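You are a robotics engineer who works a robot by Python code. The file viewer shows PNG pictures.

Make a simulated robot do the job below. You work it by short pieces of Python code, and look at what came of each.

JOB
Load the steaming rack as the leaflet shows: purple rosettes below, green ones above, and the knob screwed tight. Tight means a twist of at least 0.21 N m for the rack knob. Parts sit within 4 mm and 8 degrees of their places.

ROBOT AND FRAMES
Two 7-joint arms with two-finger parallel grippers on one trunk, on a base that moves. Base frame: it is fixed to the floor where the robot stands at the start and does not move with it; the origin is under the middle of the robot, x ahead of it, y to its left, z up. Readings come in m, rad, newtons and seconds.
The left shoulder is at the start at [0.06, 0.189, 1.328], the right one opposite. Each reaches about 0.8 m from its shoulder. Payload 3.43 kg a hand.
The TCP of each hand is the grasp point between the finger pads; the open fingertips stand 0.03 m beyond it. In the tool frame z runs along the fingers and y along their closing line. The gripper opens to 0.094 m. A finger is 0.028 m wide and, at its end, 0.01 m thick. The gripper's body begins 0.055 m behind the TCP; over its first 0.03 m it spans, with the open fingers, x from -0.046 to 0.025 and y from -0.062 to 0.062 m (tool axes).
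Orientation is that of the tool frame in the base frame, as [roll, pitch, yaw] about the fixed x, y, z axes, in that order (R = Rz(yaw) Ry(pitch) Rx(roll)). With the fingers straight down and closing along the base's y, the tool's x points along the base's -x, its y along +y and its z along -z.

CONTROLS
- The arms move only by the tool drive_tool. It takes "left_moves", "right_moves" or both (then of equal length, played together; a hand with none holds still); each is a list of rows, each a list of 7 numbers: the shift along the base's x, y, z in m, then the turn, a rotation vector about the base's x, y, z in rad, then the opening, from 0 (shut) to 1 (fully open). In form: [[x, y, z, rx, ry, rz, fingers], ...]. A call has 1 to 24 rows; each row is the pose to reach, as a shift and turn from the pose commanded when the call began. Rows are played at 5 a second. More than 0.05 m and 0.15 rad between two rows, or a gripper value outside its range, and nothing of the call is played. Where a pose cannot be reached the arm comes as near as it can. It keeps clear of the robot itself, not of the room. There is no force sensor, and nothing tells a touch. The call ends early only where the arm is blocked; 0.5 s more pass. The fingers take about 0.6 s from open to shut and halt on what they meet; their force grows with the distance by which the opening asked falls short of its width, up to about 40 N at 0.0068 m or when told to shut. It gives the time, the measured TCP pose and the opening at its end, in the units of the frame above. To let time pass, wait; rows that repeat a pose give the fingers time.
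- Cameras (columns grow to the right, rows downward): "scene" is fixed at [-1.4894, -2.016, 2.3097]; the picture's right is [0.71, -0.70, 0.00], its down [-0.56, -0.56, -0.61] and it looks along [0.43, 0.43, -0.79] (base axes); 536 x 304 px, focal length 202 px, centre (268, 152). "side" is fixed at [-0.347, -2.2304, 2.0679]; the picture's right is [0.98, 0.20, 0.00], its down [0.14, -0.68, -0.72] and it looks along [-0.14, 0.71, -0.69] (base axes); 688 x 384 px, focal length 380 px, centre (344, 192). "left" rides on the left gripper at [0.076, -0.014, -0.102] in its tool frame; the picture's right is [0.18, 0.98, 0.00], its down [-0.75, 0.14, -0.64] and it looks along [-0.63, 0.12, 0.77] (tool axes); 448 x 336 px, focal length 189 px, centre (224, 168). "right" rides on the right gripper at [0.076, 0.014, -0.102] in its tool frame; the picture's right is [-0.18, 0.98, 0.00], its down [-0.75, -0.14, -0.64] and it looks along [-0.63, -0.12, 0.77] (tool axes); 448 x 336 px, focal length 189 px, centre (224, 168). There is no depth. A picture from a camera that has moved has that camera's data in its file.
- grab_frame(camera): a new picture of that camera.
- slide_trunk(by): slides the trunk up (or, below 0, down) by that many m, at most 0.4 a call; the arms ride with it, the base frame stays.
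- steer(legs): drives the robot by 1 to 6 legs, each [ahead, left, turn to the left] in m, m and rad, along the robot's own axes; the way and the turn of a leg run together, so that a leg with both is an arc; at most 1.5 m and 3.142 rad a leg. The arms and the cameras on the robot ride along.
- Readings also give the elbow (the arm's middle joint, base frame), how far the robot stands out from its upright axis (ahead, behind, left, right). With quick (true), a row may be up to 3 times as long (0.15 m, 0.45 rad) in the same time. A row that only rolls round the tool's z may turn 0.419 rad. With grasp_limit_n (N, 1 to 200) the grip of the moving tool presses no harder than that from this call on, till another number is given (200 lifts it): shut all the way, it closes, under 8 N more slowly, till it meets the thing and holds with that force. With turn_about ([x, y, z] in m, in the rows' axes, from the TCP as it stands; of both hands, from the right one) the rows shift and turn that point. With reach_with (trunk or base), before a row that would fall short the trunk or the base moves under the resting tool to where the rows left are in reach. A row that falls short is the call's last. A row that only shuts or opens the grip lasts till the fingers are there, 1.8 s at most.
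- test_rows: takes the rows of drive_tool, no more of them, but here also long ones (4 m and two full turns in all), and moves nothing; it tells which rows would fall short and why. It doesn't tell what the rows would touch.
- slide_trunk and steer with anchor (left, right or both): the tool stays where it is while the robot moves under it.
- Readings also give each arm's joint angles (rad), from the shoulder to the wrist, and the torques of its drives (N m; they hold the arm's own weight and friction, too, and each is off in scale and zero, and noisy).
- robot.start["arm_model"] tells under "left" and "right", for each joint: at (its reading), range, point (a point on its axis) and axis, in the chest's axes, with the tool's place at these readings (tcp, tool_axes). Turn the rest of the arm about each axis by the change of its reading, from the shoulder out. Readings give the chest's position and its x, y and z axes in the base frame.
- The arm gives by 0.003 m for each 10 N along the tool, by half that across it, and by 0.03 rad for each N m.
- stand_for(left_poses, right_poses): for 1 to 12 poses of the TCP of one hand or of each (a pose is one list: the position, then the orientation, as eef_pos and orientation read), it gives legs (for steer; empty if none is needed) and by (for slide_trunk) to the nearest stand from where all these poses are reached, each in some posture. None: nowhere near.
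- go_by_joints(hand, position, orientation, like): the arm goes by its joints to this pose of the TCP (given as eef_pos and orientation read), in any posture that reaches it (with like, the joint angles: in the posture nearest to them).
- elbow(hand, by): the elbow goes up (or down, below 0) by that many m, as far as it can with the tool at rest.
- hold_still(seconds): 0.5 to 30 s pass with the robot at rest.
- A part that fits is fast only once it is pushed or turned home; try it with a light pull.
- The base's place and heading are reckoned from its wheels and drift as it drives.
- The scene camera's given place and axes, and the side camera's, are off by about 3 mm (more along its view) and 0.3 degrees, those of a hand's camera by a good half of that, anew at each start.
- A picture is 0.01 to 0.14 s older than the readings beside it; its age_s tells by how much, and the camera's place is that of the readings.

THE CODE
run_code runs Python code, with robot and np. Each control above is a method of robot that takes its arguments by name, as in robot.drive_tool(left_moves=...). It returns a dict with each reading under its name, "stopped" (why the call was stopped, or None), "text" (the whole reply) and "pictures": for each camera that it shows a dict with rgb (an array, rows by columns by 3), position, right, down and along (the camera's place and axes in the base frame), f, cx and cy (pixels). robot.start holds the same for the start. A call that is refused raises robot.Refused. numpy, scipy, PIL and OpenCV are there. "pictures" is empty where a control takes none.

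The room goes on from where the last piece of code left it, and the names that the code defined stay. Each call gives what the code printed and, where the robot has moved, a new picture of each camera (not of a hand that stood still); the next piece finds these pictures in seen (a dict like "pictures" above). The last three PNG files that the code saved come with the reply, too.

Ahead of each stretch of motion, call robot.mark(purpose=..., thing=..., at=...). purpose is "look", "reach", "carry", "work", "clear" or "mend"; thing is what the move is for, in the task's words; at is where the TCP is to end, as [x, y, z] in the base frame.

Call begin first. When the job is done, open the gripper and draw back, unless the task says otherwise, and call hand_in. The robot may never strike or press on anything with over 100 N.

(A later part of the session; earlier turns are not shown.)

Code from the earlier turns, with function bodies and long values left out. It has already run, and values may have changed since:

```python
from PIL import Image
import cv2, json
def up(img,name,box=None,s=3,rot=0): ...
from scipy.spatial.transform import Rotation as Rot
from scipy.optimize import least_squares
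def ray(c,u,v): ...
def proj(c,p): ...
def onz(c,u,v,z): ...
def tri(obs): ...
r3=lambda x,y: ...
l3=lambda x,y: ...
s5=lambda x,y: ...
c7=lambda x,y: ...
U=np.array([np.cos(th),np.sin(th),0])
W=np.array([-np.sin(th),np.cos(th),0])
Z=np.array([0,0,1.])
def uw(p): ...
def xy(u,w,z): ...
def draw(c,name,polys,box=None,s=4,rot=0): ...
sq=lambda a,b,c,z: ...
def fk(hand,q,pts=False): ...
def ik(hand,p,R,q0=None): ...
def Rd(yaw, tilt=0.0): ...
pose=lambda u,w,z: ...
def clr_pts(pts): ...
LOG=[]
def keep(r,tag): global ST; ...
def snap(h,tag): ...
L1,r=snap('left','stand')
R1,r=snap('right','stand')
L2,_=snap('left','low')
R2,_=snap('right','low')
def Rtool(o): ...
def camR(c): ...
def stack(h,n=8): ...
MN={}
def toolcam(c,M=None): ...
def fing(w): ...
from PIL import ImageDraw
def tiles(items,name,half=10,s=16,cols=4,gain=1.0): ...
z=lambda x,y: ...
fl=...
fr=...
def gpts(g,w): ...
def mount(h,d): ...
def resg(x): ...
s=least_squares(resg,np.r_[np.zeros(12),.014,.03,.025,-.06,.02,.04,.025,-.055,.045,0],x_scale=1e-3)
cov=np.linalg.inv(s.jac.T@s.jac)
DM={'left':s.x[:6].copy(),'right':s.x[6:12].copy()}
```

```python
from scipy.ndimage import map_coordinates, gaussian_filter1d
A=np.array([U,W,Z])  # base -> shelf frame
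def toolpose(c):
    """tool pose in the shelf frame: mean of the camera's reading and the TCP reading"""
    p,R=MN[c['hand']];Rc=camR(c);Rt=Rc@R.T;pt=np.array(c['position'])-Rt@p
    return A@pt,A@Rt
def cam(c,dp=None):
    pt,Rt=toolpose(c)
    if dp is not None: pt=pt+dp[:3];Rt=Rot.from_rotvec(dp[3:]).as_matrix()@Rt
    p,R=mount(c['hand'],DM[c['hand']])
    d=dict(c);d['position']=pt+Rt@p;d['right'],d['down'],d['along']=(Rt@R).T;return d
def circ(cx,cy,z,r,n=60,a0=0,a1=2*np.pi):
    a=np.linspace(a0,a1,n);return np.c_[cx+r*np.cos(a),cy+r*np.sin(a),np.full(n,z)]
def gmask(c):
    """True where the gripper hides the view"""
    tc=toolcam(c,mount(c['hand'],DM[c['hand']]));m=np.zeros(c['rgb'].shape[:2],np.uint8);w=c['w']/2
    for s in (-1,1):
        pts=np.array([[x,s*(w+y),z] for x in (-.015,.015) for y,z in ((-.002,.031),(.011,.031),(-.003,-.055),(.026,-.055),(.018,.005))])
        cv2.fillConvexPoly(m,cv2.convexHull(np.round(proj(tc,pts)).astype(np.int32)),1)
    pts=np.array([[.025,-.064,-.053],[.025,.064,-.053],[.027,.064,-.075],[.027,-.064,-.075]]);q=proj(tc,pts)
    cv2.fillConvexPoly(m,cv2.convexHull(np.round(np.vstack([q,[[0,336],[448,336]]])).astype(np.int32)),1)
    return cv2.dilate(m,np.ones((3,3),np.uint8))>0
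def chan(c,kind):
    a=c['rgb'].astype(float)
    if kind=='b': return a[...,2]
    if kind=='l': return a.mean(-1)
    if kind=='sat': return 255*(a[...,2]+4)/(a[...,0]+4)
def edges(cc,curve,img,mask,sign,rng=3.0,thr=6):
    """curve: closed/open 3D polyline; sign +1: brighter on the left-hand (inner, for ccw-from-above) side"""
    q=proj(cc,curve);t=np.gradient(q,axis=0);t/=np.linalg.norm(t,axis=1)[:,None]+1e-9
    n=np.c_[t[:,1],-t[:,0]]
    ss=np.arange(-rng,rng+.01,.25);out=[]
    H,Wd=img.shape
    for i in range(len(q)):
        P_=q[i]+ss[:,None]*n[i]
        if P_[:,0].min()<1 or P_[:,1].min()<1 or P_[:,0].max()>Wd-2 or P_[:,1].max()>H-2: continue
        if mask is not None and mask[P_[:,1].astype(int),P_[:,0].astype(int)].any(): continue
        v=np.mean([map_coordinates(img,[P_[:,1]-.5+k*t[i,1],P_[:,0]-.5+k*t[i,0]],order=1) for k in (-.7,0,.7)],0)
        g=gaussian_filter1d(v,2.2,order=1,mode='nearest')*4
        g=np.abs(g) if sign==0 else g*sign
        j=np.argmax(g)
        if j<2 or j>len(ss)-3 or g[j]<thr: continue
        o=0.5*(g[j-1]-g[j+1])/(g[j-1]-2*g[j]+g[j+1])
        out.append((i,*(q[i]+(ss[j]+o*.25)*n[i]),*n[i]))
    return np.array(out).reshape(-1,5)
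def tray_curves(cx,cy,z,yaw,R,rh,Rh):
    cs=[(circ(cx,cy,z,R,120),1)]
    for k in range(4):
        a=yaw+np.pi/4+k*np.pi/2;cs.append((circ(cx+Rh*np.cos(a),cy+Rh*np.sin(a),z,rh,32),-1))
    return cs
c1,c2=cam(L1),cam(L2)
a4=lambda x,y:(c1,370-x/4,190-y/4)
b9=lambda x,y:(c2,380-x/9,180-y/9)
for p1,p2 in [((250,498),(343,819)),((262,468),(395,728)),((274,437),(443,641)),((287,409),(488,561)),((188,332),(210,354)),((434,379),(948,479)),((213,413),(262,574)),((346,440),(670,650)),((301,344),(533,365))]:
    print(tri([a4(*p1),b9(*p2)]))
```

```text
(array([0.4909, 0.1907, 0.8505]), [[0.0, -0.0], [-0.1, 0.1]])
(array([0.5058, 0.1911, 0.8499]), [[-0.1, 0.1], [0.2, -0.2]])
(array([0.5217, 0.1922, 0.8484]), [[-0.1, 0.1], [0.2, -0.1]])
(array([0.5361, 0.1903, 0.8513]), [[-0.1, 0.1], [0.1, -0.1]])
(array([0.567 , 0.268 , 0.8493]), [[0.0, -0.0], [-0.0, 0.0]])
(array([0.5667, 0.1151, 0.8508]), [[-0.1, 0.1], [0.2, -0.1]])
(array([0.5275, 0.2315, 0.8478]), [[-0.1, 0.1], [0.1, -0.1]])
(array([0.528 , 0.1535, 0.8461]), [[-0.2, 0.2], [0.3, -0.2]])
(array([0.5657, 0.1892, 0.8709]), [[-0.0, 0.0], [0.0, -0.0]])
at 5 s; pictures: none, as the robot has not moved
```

```python
def fit(views,model,x0,prior=None,iters=4,posesig=(0.0005,0.001),rng0=4.0,verbose=True,sig=0.35,usemask=True):
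    """model(x)->list of (curve,sign,channel); views: list of pictures"""
    nx=len(x0);x=np.r_[x0,np.zeros(6*len(views))];masks=[gmask(c) if usemask else None for c in views]
    for c,m in zip(views,masks):
        if m is not None and 'extra' in c: m|=c['extra']
    for it in range(iters):
        E=[]
        cv=model(x[:nx])
        for k,c in enumerate(views):
            cc=cam(c,x[nx+6*k:nx+6*k+6])
            for j,(cu,sg,ch) in enumerate(cv):
                e=edges(cc,cu,chan(c,ch),masks[k],sg,rng=rng0 if it==0 else (2.5 if it==1 else 2.0))
                if len(e): E.append((k,j,e))
        def res(x):
            cv=model(x[:nx]);cs=[cam(c,x[nx+6*k:nx+6*k+6]) for k,c in enumerate(views)];r=[]
            for k,j,e in E:
                q=proj(cs[k],cv[j][0][e[:,0].astype(int)]);d=((q-e[:,1:3])*e[:,3:5]).sum(1)/sig
                r.append(np.sign(d)*np.sqrt(4*np.log1p(d*d/4))*0.6)
            d=x[nx:].reshape(-1,6);r.append((d[:,:3]/posesig[0]).ravel());r.append((d[:,3:]/posesig[1]).ravel())
            if prior is not None: r.append(np.atleast_1d(prior(x[:nx])))
            return np.concatenate(r)
        s=least_squares(res,x,x_scale=1e-3,max_nfev=25);x=s.x
    cov=np.linalg.pinv(s.jac.T@s.jac);n=sum(len(e) for _,_,e in E)
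    if verbose:
        print('x',x[:nx]);print('sd',np.sqrt(np.diag(cov))[:nx]);print('n',n,'rms px',np.sqrt(np.mean(s.fun[:n]**2))*sig/0.6);print('pose corr (mm, mrad)\n',(x[nx:].reshape(-1,6)*1e3).round(2))
    return x[:nx],x[nx:].reshape(-1,6)
# sign convention check: normal n=(ty,-tx)
cc=cam(L1);cu=circ(.567,.191,.85,.087,120);q=proj(cc,cu);t=np.gradient(q,axis=0);print('outward?',np.mean(((q-q.mean(0))*np.c_[t[:,1],-t[:,0]]).sum(1)>0))
```

```text
outward? 0.0
at 5 s; pictures: none, as the robot has not moved
```

```python
def m_all(x):
    cs=[(c,s,'b') for c,s in tray_curves(x[0],x[1],x[2],x[3],x[4],x[5],x[6])]
    cs+=[(c,s,'b') for c,s in tray_curves(x[7],x[8],x[2],x[9],x[10],x[11],x[12])]
    cs+=[(circ(x[13],x[14],x[15],x[16],120),1,'b')]
    return cs
x0=np.array([.5665,.191,.85,0,.087,.018,.055,.703,-.169,0,.087,.018,.055,.625,.006,.852,.087])
V=[L1,L2,R1,R2]
x1,dp=fit(V,m_all,x0,iters=5)
draw(cam(L1,dp[0]),'a.png',[c for c,_,_ in m_all(x1)],box=(80,40,350,175),s=5.5,rot=180)
draw(cam(L2,dp[1]),'b.png',[c for c,_,_ in m_all(x1)],box=(50,60,390,200),s=4.5,rot=180)
draw(cam(R1,dp[2]),'c.png',[c for c,_,_ in m_all(x1)],box=(240,60,448,200),s=6,rot=180)
```

```text
x [ 0.5656  0.1883  0.855   0.0042  0.0846  0.0199  0.0544  0.7087 -0.1714 -0.0087  0.085   0.0199  0.0548  0.6212  0.0087  0.8612  0.0801]
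sd [0.0005 0.0007 0.0007 0.0023 0.0002 0.0001 0.0002 0.0007 0.0004 0.007  0.0002 0.0002 0.0003 0.0006 0.0004 0.0007 0.0002]
n 905 rms px 0.16833056718662917
pose corr (mm, mrad)
 [[ 0.57 -0.53  0.37 -0.99 -0.86  0.23]
 [ 0.42  0.    0.61  0.4  -0.38 -0.28]
 [-0.44  0.74 -0.16  0.19  1.06  0.95]
 [-0.55 -0.21 -0.81 -1.11  0.77  0.54]]
at 5 s; pictures: a.png, b.png, c.png
```

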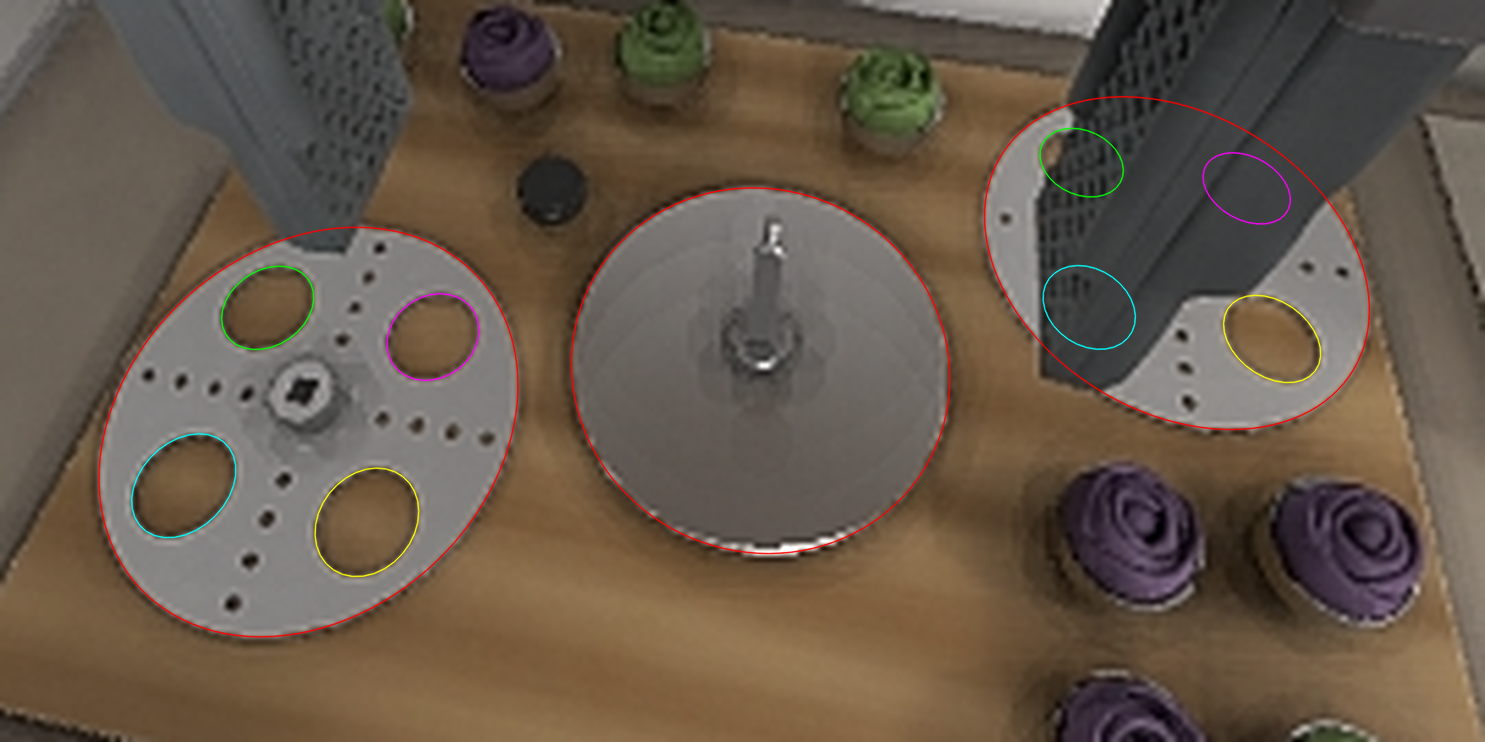

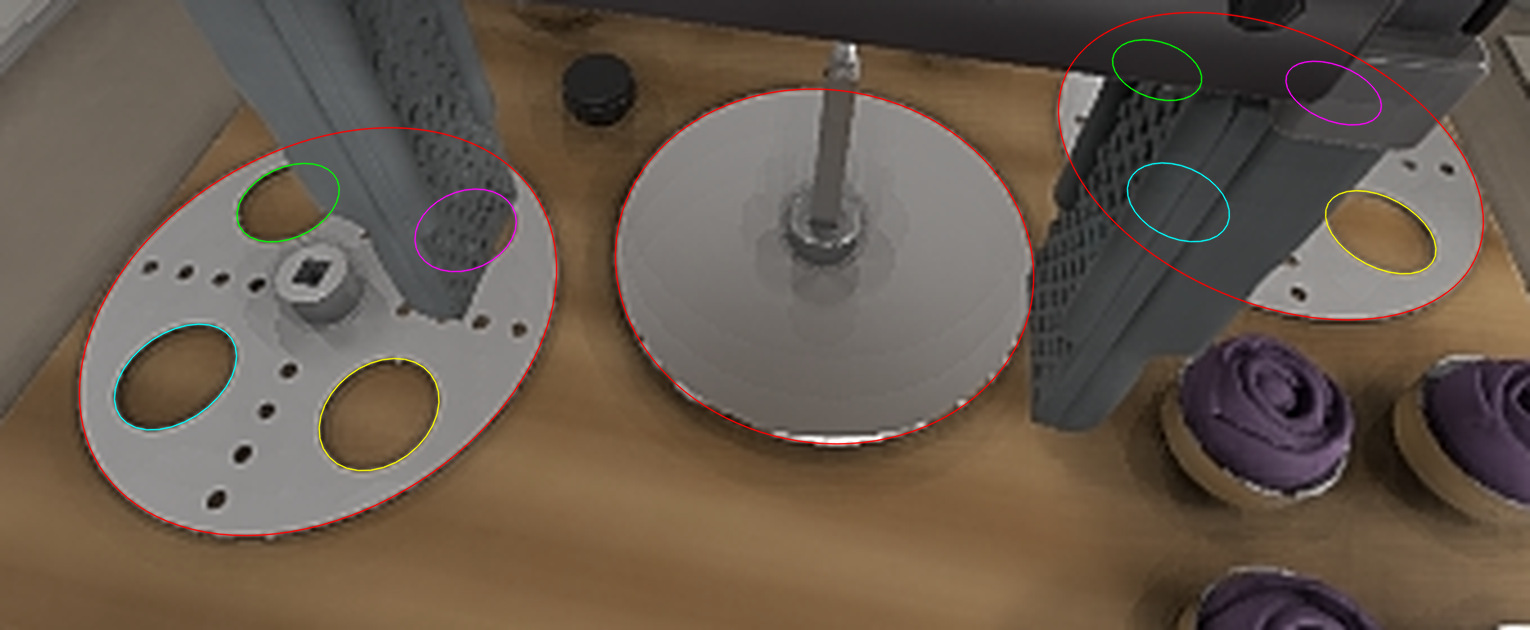

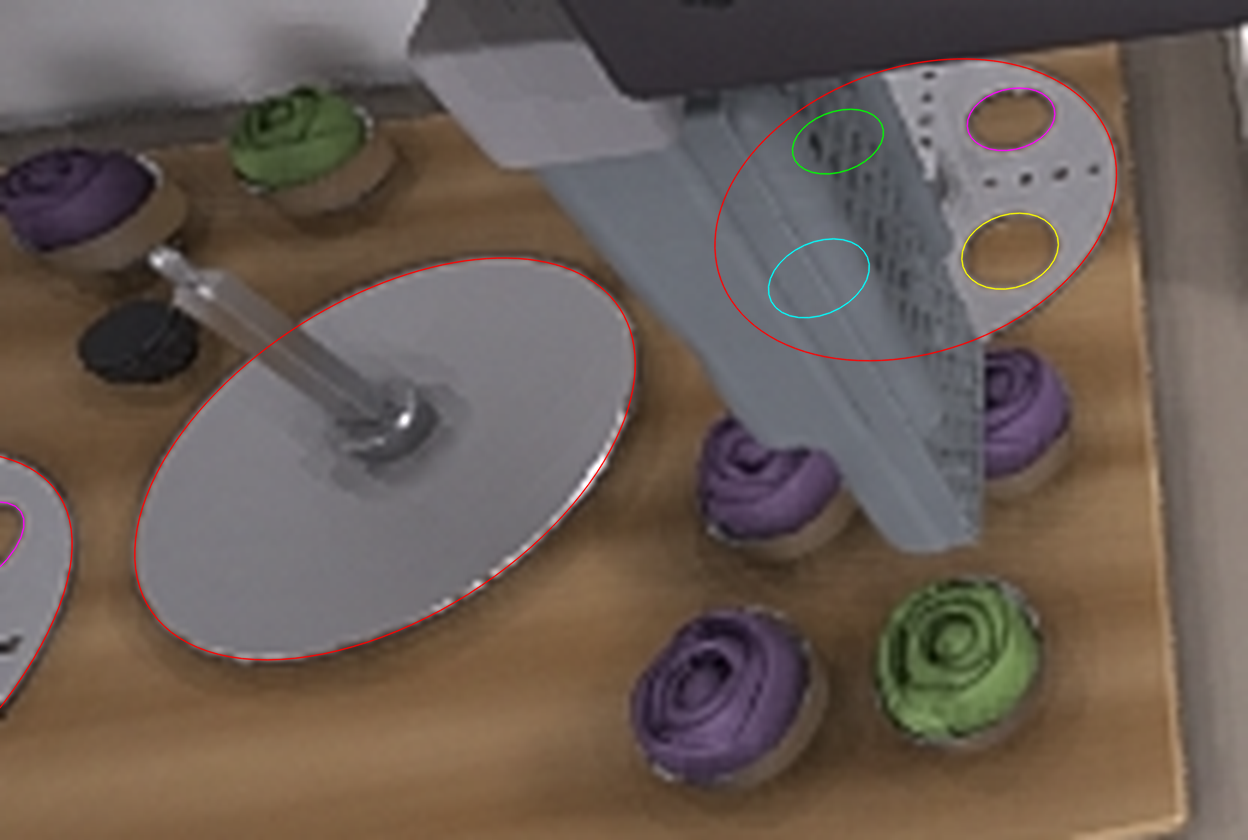

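```python
cL1,cL2,cR1,cR2=[cam(c,d) for c,d in zip(V,dp)]
def onaxis(cc,u,v,cx,cy):
    o,d=ray(cc,u,v);t=-((o[:2]-[cx,cy])@d[:2])/(d[:2]@d[:2]);return o+t*d
rc=lambda x,y:(cR1,435-x/14,170-y/14)
for n,p in dict(tip=(198,180),sqtop=(283,247),collar=(705,545)).items(): print(n,onaxis(*rc(*p),.6212,.0087))
print('knob top',tri([(cL1,350-552/5.5,175-189/5.5),(cL2,390-599/4.5,200-83/4.5),rc(118,362)]))
print('hub top',tri([(cL1,370-301/4,190-344/4),(cL2,380-533/9,180-365/9)]),onaxis(cL2,380-533/9,180-365/9,.5656,.1883))
def sqr(cx,cy,z,h,yaw=0):
    a=yaw+np.pi/4+np.arange(5)*np.pi/2;return np.c_[cx+h*2**.5*np.cos(a),cy+h*2**.5*np.sin(a),np.full(5,z)]
PX,PY=.6212,.0087
mod=[circ(PX,PY,.862,.012),circ(PX,PY,.872,.012),sqr(PX,PY,.872,.0045),sqr(PX,PY,.946,.0045),circ(PX,PY,.959,.003),circ(.5656,.1883,.855,.013),circ(.5656,.1883,.873,.013),sqr(.5656,.1883,.873,.005)]
draw(cR1,'a.png',mod,box=(365,110,435,170),s=14,rot=180)
draw(cL2,'b.png',mod,box=(185,120,345,195),s=9.5,rot=180)
```

```text
tip [0.6212 0.0087 0.9697]
sqtop [0.621  0.0089 0.9555]
collar [0.6223 0.0078 0.8743]
knob top (array([0.6766, 0.1141, 0.8724]), [[-0.1, 0.2], [-0.0, 0.2], [0.1, -0.4]])
hub top (array([0.5653, 0.1873, 0.8741]), [[0.1, -0.1], [-0.2, 0.1]]) [0.5656 0.1883 0.8729]
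at 5 s; pictures: a.png, b.png
```

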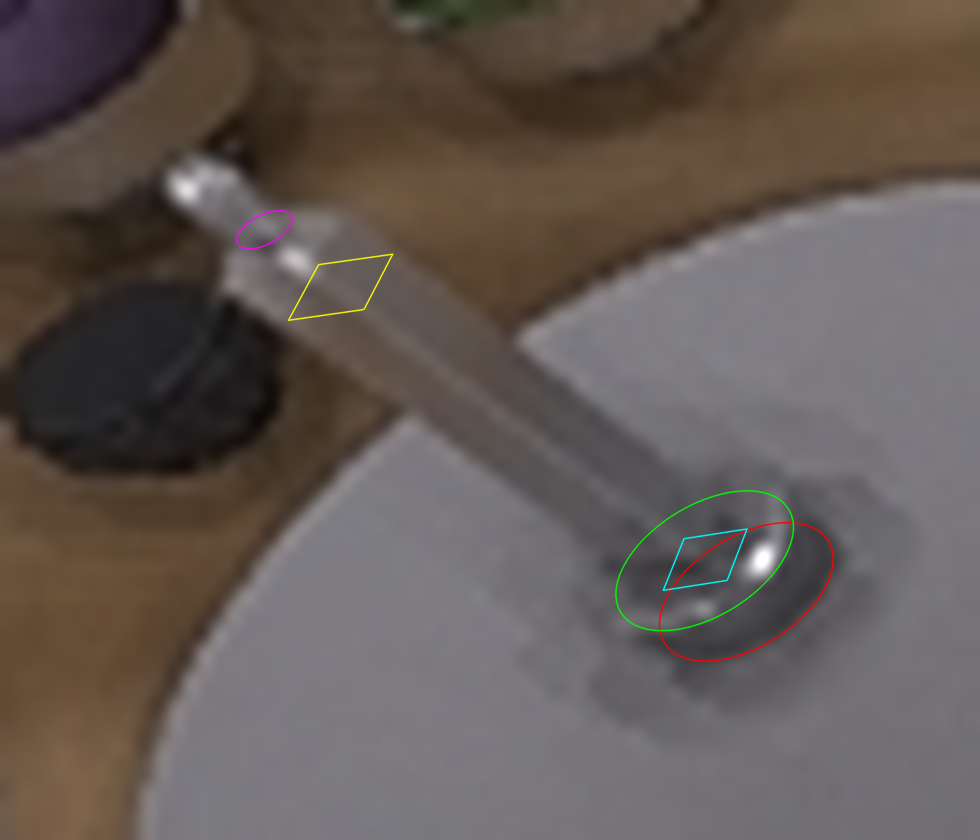

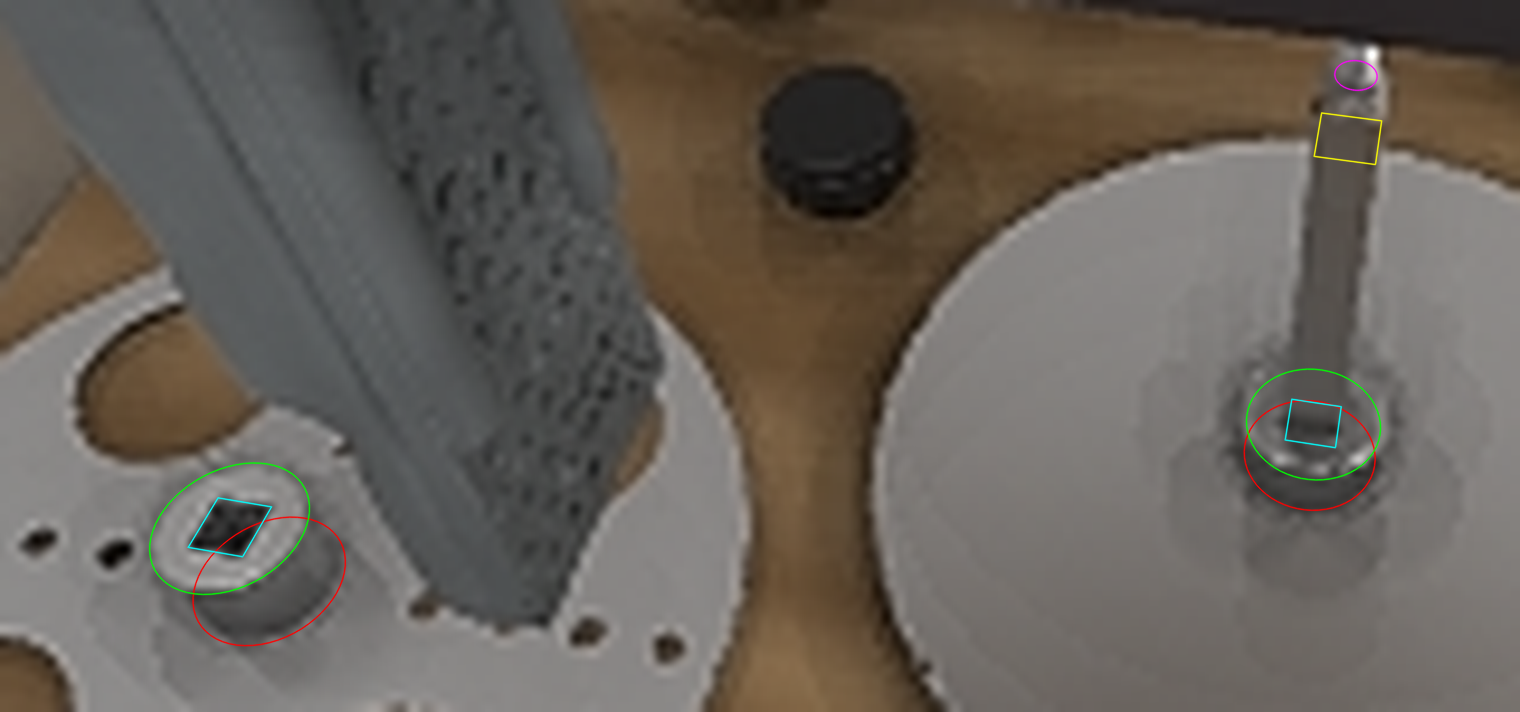

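```python
up(R2['rgb'],'a.png',box=(345,90,420,155),s=13,rot=180)
up(L2['rgb'],'b.png',box=(0,0,145,135),s=7,rot=180)
up(R2['rgb'],'c.png',box=(360,205,448,255),s=13,rot=180)
```

```text
at 5 s; pictures: a.png, b.png, c.png
```

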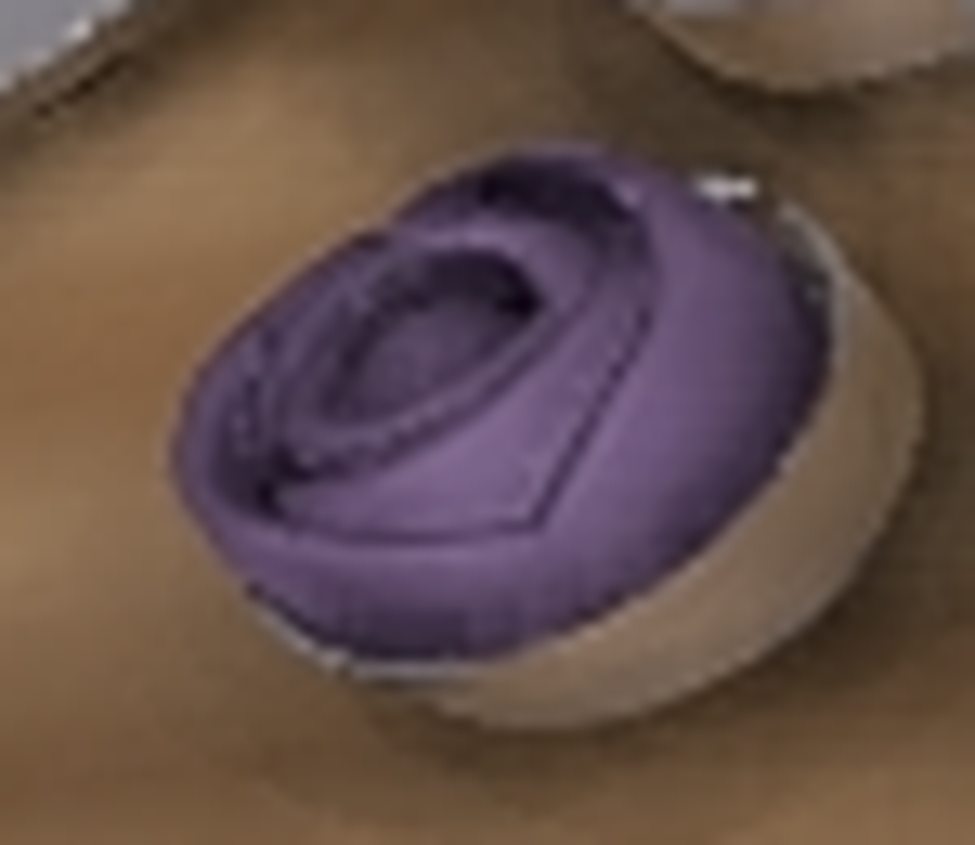

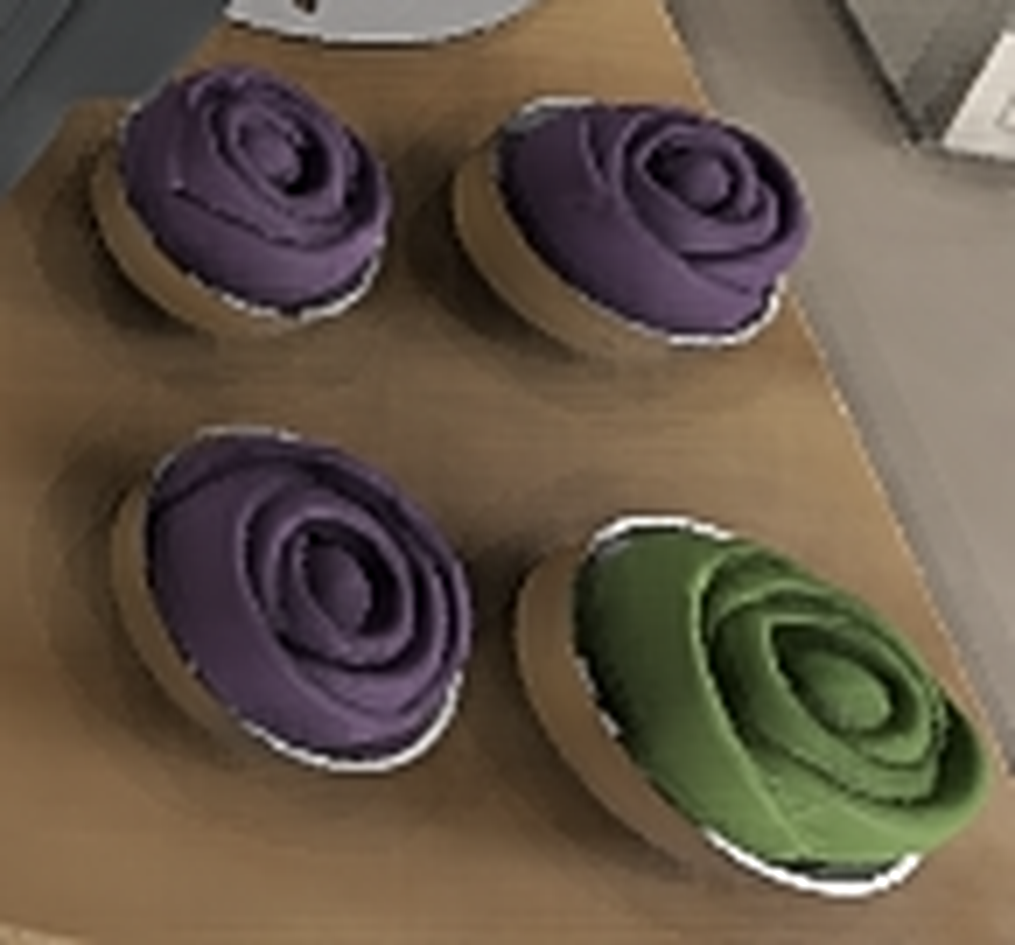

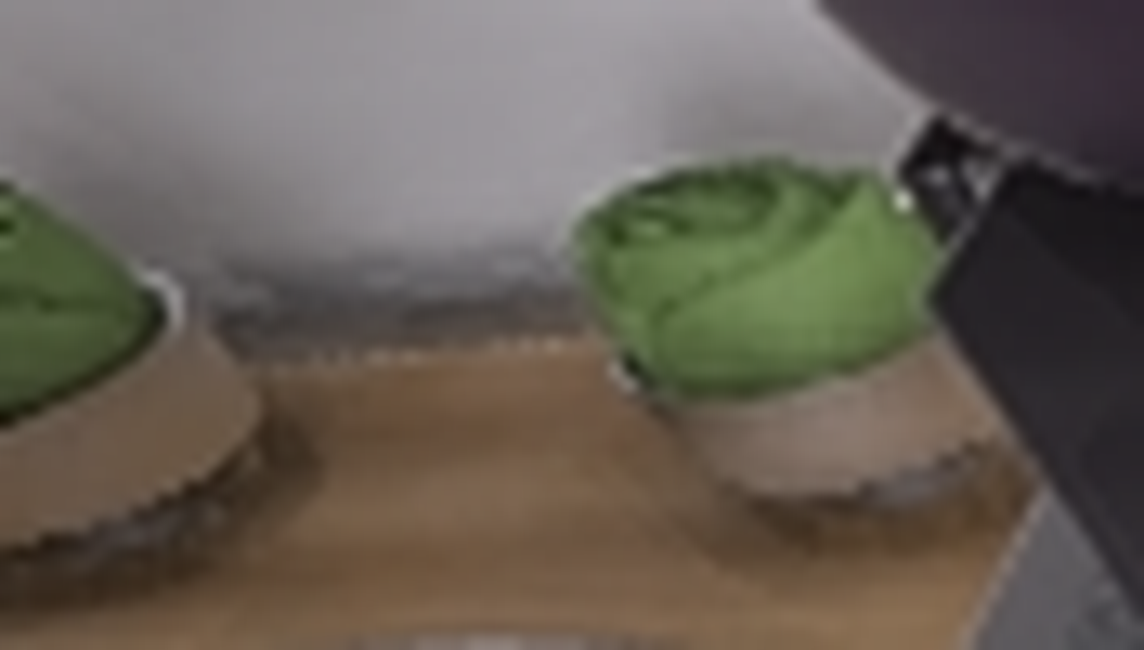

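```python
ra=lambda x,y:(420-x/13,155-y/13)
lb=lambda x,y:(145-x/7,135-y/7)
def cdist(cc,pts,cx,cy,z,r):
    q=proj(cc,circ(cx,cy,z,r,721));pts=np.array(pts);out=[]
    for p in pts:
        j=np.argmin(((q[:-1]-p)**2).sum(1));t=q[j+1]-q[j];t/=np.linalg.norm(t);out.append((p-q[j])@[t[1],-t[0]])
    return np.array(out)
rimR=[ra(*p) for p in [(260,617),(340,668),(420,680),(500,668),(600,620),(700,548),(790,462),(835,370),(838,280),(795,210),(725,185)]]
lowR=[ra(*p) for p in [(420,705),(530,728),(650,708),(760,655),(860,560),(915,460),(922,385)]]
rimL=[lb(*p) for p in [(200,435),(250,430),(150,500),(146,570),(190,665),(260,735),(360,768),(420,748),(458,680)]]
lowL=[lb(*p) for p in [(112,550),(122,495),(125,630),(180,715),(240,760)]]
f=lambda x:np.r_[cdist(cR2,rimR,x[0],x[1],x[2],x[3]),cdist(cL2,rimL,x[0],x[1],x[2],x[3]),cdist(cR2,lowR,x[0],x[1],x[4],x[5]),cdist(cL2,lowL,x[0],x[1],x[4],x[5])]
s=least_squares(f,[.495,-.132,.88,.026,.862,.025],x_scale=1e-3);print(s.x,s.fun.round(1))
xc=s.x
cup=lambda u,w,z0=0:[circ(u,w,xc[2]+z0,xc[3]),circ(u,w,xc[4]+z0,xc[5]),circ(u,w,.852+z0,.019)]
rr=lambda x,y:(cR1,448-x/6,200-y/6)
ll=lambda x,y:(cL1,370-x/4,190-y/4)
ROS={}
for n,o in dict(pA=[ll(908,612),rr(700,678),(cL2,*lb(335,577))],gF=[ll(1090,657),rr(948,640),(cL2,*lb(845,695))],pB=[ll(908,438),rr(750,452),(cL2,*lb(272,155))],pC=[ll(1072,445),rr(1000,382),(cL2,*lb(700,178))],g3=[ll(730,112),rr(278,112)],g2=[ll(564,78),rr(58,175)]).items():
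    p,e=tri(o);print(n,p,e);ROS[n]=p
```

```text
[ 0.4981 -0.1303  0.8779  0.0247  0.8616  0.0242] [-0.2 -0.1 -0.5 -0.6  0.   0.4 -0.1 -0.   0.1 -0.3 -0.1 -0.2  0.1  0.5  0.   0.2  0.   0.3  0.4 -0.1  0.2  0.7  0.3 -0.1 -0.1 -0.1  0.1  0.4 -0.3
 -0.1 -0.4 -0.7]
pA [ 0.4975 -0.1285  0.8924] [[-0.6, 0.1], [0.2, -0.4], [0.8, 0.4]]
gF [ 0.4945 -0.1999  0.8949] [[-0.3, -0.1], [0.1, -0.1], [0.5, 0.3]]
pB [ 0.5697 -0.1334  0.8936] [[-0.2, 0.1], [0.1, -0.1], [0.2, -0.0]]
pC [ 0.5815 -0.2138  0.8917] [[-0.9, -0.1], [0.2, -0.4], [1.1, 0.6]]
g3 [ 0.6645 -0.0228  0.9936] [[1.8, -4.4], [-0.6, 5.0]]
g2 [0.6847 0.0652 0.9688] [[2.3, -6.4], [-0.8, 7.5]]
at 5 s; pictures: none, as the robot has not moved
```

```python
from scipy.spatial.transform import Slerp
D=np.deg2rad
def meas(h,r=None):
    r=r or ST
    return A@np.array(r[h+'_eef_pos']),A@Rtool(r[h+'_orientation'])
def ypt(R):
    """yaw, tilt, side tilt in degrees of a tool orientation (shelf frame)"""
    e=Rot.from_matrix(R@np.diag([-1.,1,-1])).as_euler('ZYX',degrees=True);return np.array([e[0],-e[1],e[2]])
CMD={}
for h,c in (('left',L2),('right',R2)):
    p,R=meas(h);p2,R2_=toolpose(c);print(h,p,ypt(R),p2,ypt(R2_))
    CMD[h]=[(p+p2)/2,Rd(D((ypt(R)[0]+ypt(R2_)[0])/2)),1.0]
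def path(h,wps,v=0.04,vr=0.13,blend=0.04,v0=0.015,v1=0.008,acc=0.014):
    """wps: (pos,R or None,width in m or None). Rounded corners, eased ends."""
    Ps=[CMD[h][0]];Rs=[CMD[h][1]];Gs=[CMD[h][2]]
    for p,R,g in wps:
        Ps.append(np.array(p,float));Rs.append(Rs[-1] if R is None else R);Gs.append(Gs[-1] if g is None else g/0.094)
    R0=Rot.from_matrix(Rs[0]);k=v/vr
    X=np.array([np.r_[p,k*(Rot.from_matrix(R)*R0.inv()).as_rotvec(),g] for p,R,g in zip(Ps,Rs,Gs)])
    ln=lambda d:np.maximum(np.linalg.norm(d[...,:3],axis=-1),np.linalg.norm(d[...,3:6],axis=-1))
    pts=[X[0]]
    for i in range(1,len(X)-1):
        b=blend[i-1] if np.ndim(blend) else blend
        la,lb_=ln(X[i]-X[i-1]),ln(X[i+1]-X[i])
        a=X[i]+(X[i-1]-X[i])*min(b/la,.5 if i>1 else .9);c=X[i]+(X[i+1]-X[i])*min(b/lb_,.5 if i<len(X)-2 else .9)
        for t in np.linspace(0,1,12): pts.append((1-t)**2*a+2*t*(1-t)*X[i]+t*t*c)
    pts.append(X[-1]);pts=np.array(pts);s=np.r_[0,np.cumsum(ln(np.diff(pts,axis=0))+1e-9)];L=s[-1]
    n=1
    while True:
        st=np.minimum(v,np.minimum(v0+acc*np.arange(n),v1+acc*np.arange(n)[::-1]))
        if st.sum()>=L-1e-7: break
        n+=1
    ss=np.cumsum(st)/st.sum()*L
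    Y=np.array([np.interp(ss,s,pts[:,j]) for j in range(7)]).T
    return [(y[:3],(Rot.from_rotvec(y[3:6]/k)*R0).as_matrix(),float(np.clip(y[6],0,1))) for y in Y]
def rows(h,ps):
    p0,R0,_=CMD[h]
    return [[*map(float,A.T@(p-p0)),*map(float,A.T@Rot.from_matrix(R@R0.T).as_rotvec()),g] for p,R,g in ps]
def check(h,ps,show=True):
    q=np.array(ST[h+'_joint angles']);ch=A@np.array(ST['chest position']);Rc=A@np.array(ST['chest axes']).T
    worst=1;em=0
    for p,R,g in ps:
        q,e=ik(h,Rc.T@(p-ch),Rc.T@R,q);pts=fk(h,q,True)[2]@Rc.T+ch;worst=min(worst,clr_pts(pts));em=max(em,e)
    if show: print(h,len(ps),'rows; wall shelf clearance %.3f; ik err %.2f'%(worst,em),'q end',q.round(2))
    return worst,em
def go(tag,left=None,right=None,test=False,**kw):
    n=max(len(left or []),len(right or []));a={};pp={}
    for h,ps in (('left',left),('right',right)):
        if ps: pp[h]=list(ps)+[ps[-1]]*(n-len(ps));a[h+'_moves']=rows(h,pp[h])
    if test:
        for h in pp: check(h,pp[h])
        print(robot.test_rows(**a)['text']);return
    r=robot.drive_tool(**a,**kw);keep(r,tag)
    if r['stopped']: print('STOPPED',r['stopped'],r['text'])
    for h in pp:
        CMD[h]=list(pp[h][-1]);p,R=meas(h)
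        print(tag,h,'t',r['time'],'at',p,'err mm',((p-CMD[h][0])*1e3).round(1),'ypt',ypt(R).round(2),'w',r[h+'_gripper_width'],'chest z',r['chest position'][2])
    return r
HL=np.array([.5656,.1883])
ps=path('left',[([*HL,.955],Rd(0),.05)])
go('t',left=ps,test=True)
for p,R,g in ps: print(p,ypt(R).round(1),round(g,2))
```

```text
left [0.5099 0.0158 1.0377] [-0.3138 -0.      0.1485] [0.5082 0.0171 1.0377] [-0.2154  0.0078  0.0848]
right [ 0.4369 -0.3072  0.9849] [-0.2566 -0.1146  0.0913] [ 0.4365 -0.3069  0.9869] [-0.162  -0.1161  0.1769]
left 8 rows; wall shelf clearance 0.120; ik err 0.00 q end [ 0.01  0.53  0.26  1.99 -0.    0.36 -0.  ]
every row is in reach
[0.5127 0.0277 1.0323] [-0.2 -0.   0. ] 0.97
[0.5199 0.0493 1.0219] [-0.2 -0.   0. ] 0.91
[0.5297 0.0792 1.0075] [-0.2 -0.   0. ] 0.83
[0.5395 0.1091 0.9931] [-0.1 -0.   0. ] 0.75
[0.5494 0.139  0.9787] [-0.1 -0.   0. ] 0.67
[0.5582 0.1659 0.9658] [-0. -0.  0.] 0.59
[0.5636 0.1823 0.9579] [-0. -0.  0.] 0.55
[0.5656 0.1883 0.955 ] [ 0. -0.  0.] 0.53
at 5 s; pictures: scene, side
```

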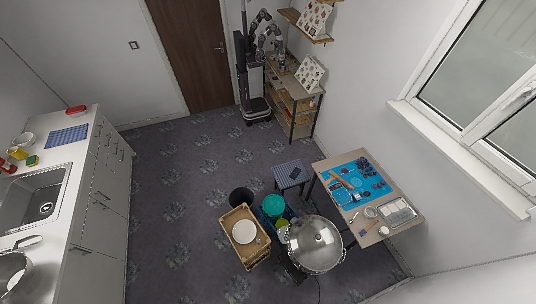

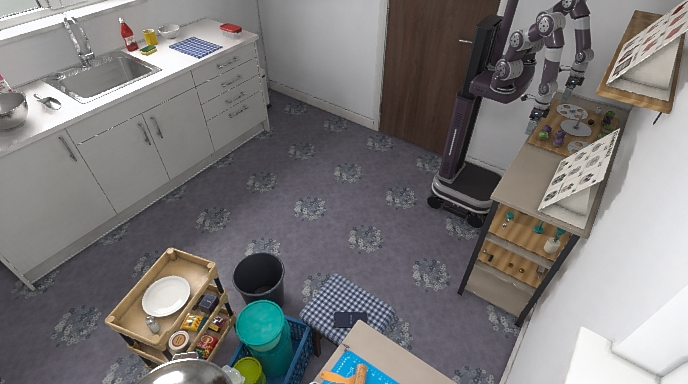

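```python
def mk(purpose,thing,p): robot.mark(purpose=purpose,thing=thing,at=[float(v) for v in A.T@np.array(p,float)])
def look(h,tag,n=6):
    c,_=snap(h,tag);c['rgb']=np.mean([c['rgb'].astype(float)]+[robot.grab_frame(camera=h)['pictures'][h]['rgb'].astype(float) for i in range(n-1)],0).round().astype(np.uint8)
    p,R=toolpose(c);print(tag,h,'camera says tool at',p,ypt(R).round(2));return c
mk('reach','lower tray',[*HL,.894])
r=go('overtrayL',left=ps)
L3=look('left','overtrayL')
def m_tray(x): return [(c,s,'b') for c,s in tray_curves(x[0],x[1],x[2],x[3],.085,.02,.055)]
xt,d3=fit([L3],m_tray,np.array([*HL,.855,0]))
up(L3['rgb'],'a.png',box=(30,0,420,230),s=4,rot=180)
```

```text
overtrayL left t 7.4 at [0.5664 0.1896 0.9548] err mm [ 0.8  1.3 -0.2] ypt [ 0.2  -0.06  0.09] w 0.05 chest z 1.178
overtrayL left camera says tool at [0.5637 0.1904 0.955 ] [ 0.25 -0.09  0.18]
x [0.5645 0.1885 0.8538 0.0049]
sd [0.0005 0.0005 0.0005 0.002 ]
n 169 rms px 0.1611262773184868
pose corr (mm, mrad)
 [[ 0.    0.    0.    0.14 -0.22  0.  ]]
at 7 s; pictures: scene, left, side, a.png
```

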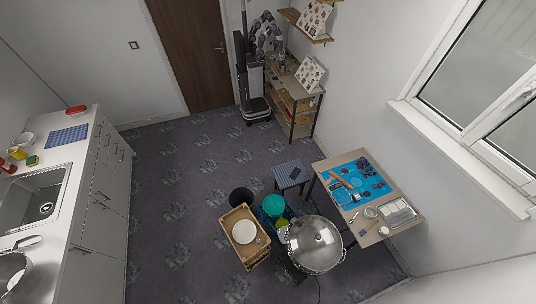

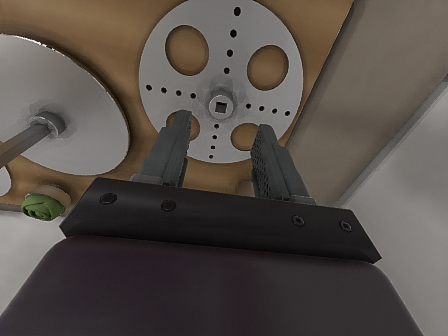

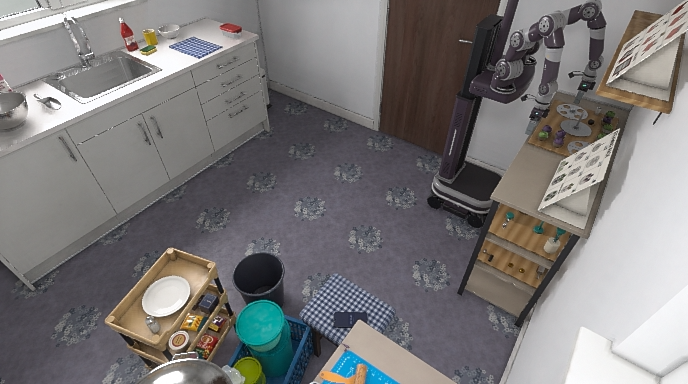

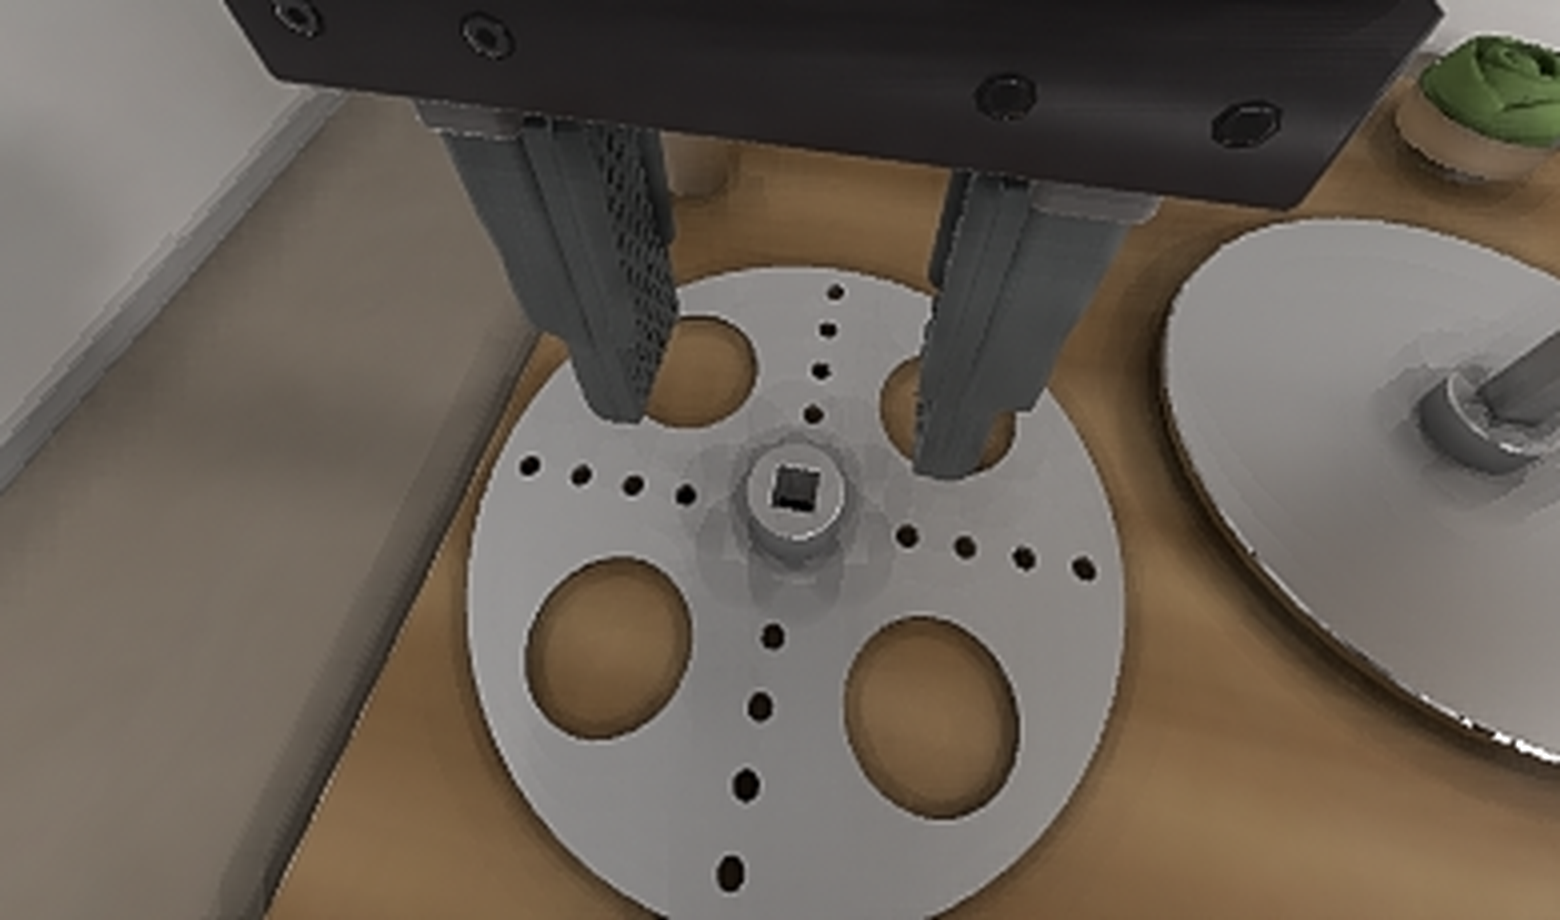

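```python
def m_all2(x):
    cs=[(c,s,'b') for c,s in tray_curves(x[0],x[1],x[2],x[3],x[4],x[5],x[6])]
    cs+=[(c,s,'b') for c,s in tray_curves(x[7],x[8],x[2],x[9],x[4],x[5],x[6])]
    cs+=[(circ(x[10],x[11],x[12],x[13],120),1,'b')]
    return cs
V=[L1,L2,R1,R2,L3]
x2,dp=fit(V,m_all2,np.r_[x1[:10],x1[13:]],iters=4,posesig=(0.001,0.001))
cL1,cL2,cR1,cR2,cL3=[cam(c,d) for c,d in zip(V,dp)]
hx,hy,hz=x2[:3];PX,PY,BZ=x2[10:13]
mod=[circ(hx,hy,hz,.012),circ(hx,hy,hz+.018,.012),sqr(hx,hy,hz+.018,.0052),circ(PX,PY,BZ,.012),circ(PX,PY,BZ+.012,.012),sqr(PX,PY,BZ+.012,.0048),sqr(PX,PY,.93,.0048)]
draw(cL3,'a.png',mod,box=(200,80,242,125),s=22,rot=180)
draw(cL3,'b.png',mod,box=(0,100,80,180),s=12,rot=180)
up(L3['rgb']*1.0,'c.png',box=(0,100,80,180),s=12,rot=180)
```

```text
x [ 0.5655  0.1885  0.8547  0.0042  0.0848  0.0199  0.0546  0.7084 -0.1716 -0.0061  0.6211  0.0085  0.8611  0.0802]
sd [0.0006 0.0008 0.0008 0.0015 0.0002 0.0001 0.0002 0.0009 0.0006 0.0067 0.0007 0.0005 0.0008 0.0002]
n 1124 rms px 0.1615620682517915
pose corr (mm, mrad)
 [[ 0.56 -0.96  0.71 -0.29 -0.14  0.65]
 [ 0.24 -0.23  0.77  0.67  0.07  0.24]
 [-0.8   1.09 -0.48 -0.18  0.74  0.25]
 [-1.16  0.02 -1.33 -0.48  0.38  0.37]
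 [ 1.17  0.07  0.33  0.16 -0.27 -0.6 ]]
at 7 s; pictures: a.png, b.png, c.png
```

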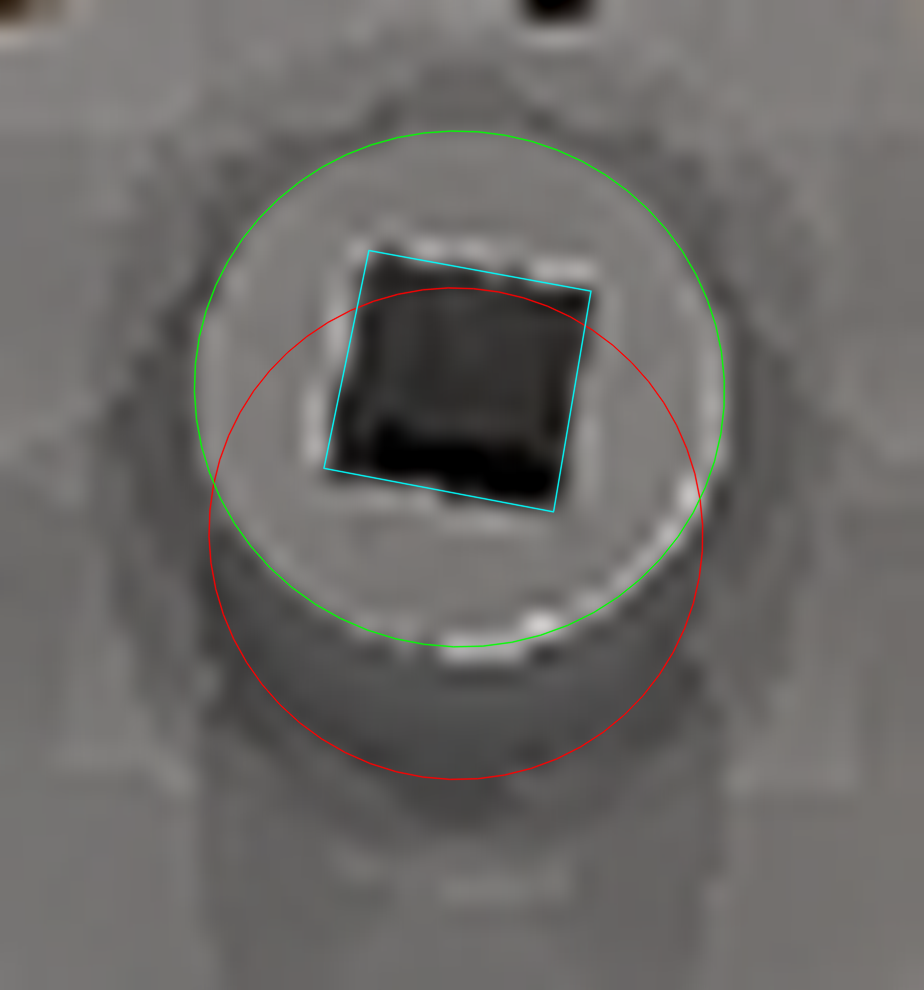

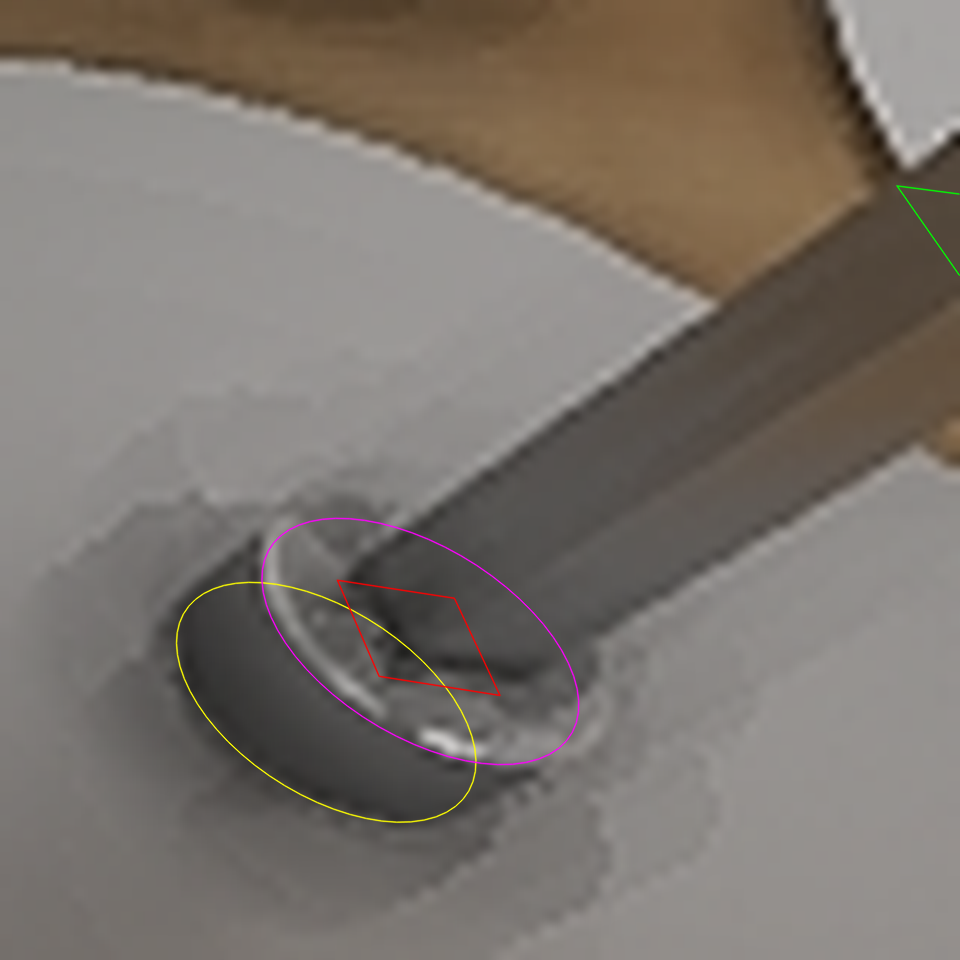

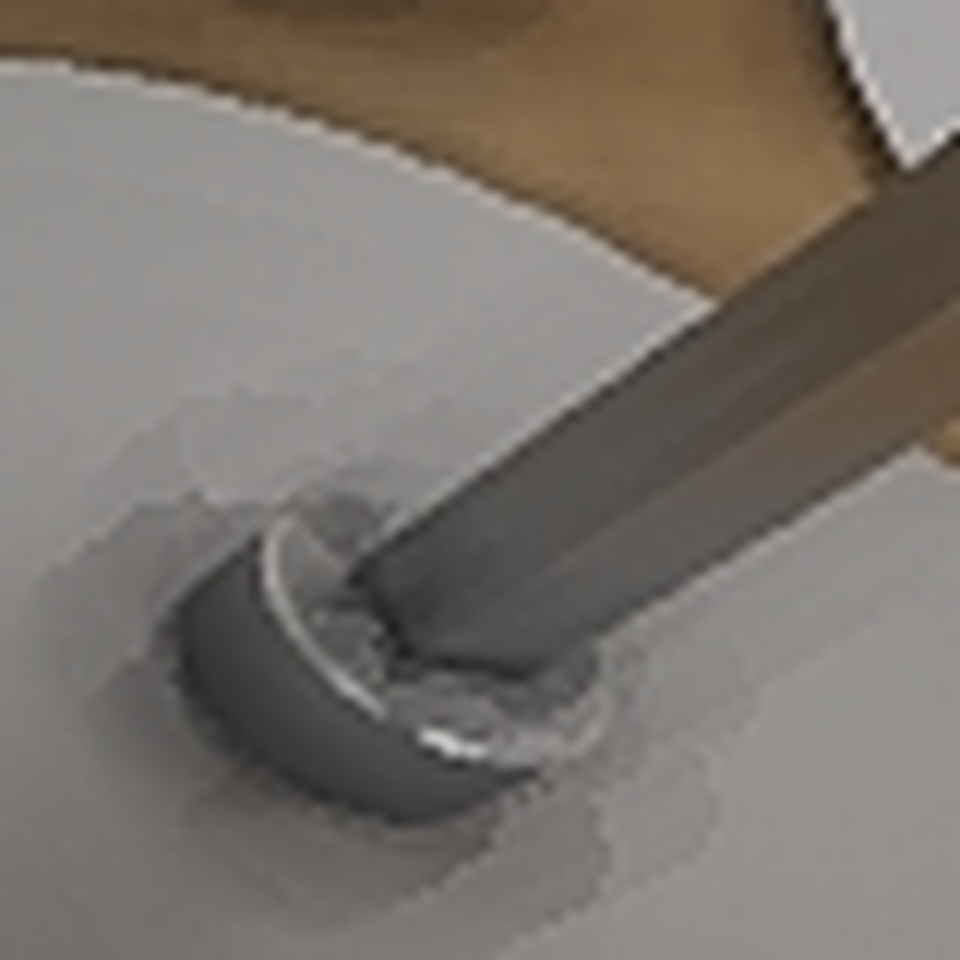

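```python
def postprof(cc,z0,z1,px,py):
    o=np.array(cc['position']);az=np.arctan2(py-o[1],px-o[0]);n=np.array([-np.sin(az),np.cos(az),0])
    ts=np.arange(-.011,.011,.0001);zs=np.linspace(z0,z1,60)
    Pq=np.array([px,py,0])+ts[None,:,None]*n+zs[:,None,None]*Z
    q=proj(cc,Pq)-.5
    v=np.stack([map_coordinates(cc['rgb'][...,k].astype(float),[q[...,1],q[...,0]],order=3) for k in range(3)],-1)
    return ts,v,az,np.hypot(px-o[0],py-o[1])
import matplotlib;matplotlib.use('Agg');import matplotlib.pyplot as plt
fig,ax=plt.subplots(3,1,figsize=(12,10))
for a_,(cc,z0,z1) in zip(ax,[(cL3,.885,.908),(cR1,.885,.905),(cL2,.885,.93)]):
    ts,v,az,dist=postprof(cc,z0,z1,PX,PY);m=v.mean(0)
    for k,col in enumerate('rgb'): a_.plot(ts*1e3,m[:,k],col)
    for k in range(4):
        an=np.pi/4+k*np.pi/2-az;a_.axvline(1e3*.005*2**.5*np.sin(an)*dist/(dist+.005*2**.5*np.cos(an)),c='k',ls='-' if np.cos(an)<0.3 else ':')
    a_.set_title('az %.1f'%np.rad2deg(az));a_.set_xticks(range(-11,12));a_.grid()
plt.tight_layout();plt.savefig('a.png')
```

```text
Traceback (most recent call last):
  File "code23", line 9, in <module>
    import matplotlib;matplotlib.use('Agg');import matplotlib.pyplot as plt
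    ^^^^^^^^^^^^^^^^^
ModuleNotFoundError: No module named 'matplotlib'
at 7 s; pictures: none, as the robot has not moved
```

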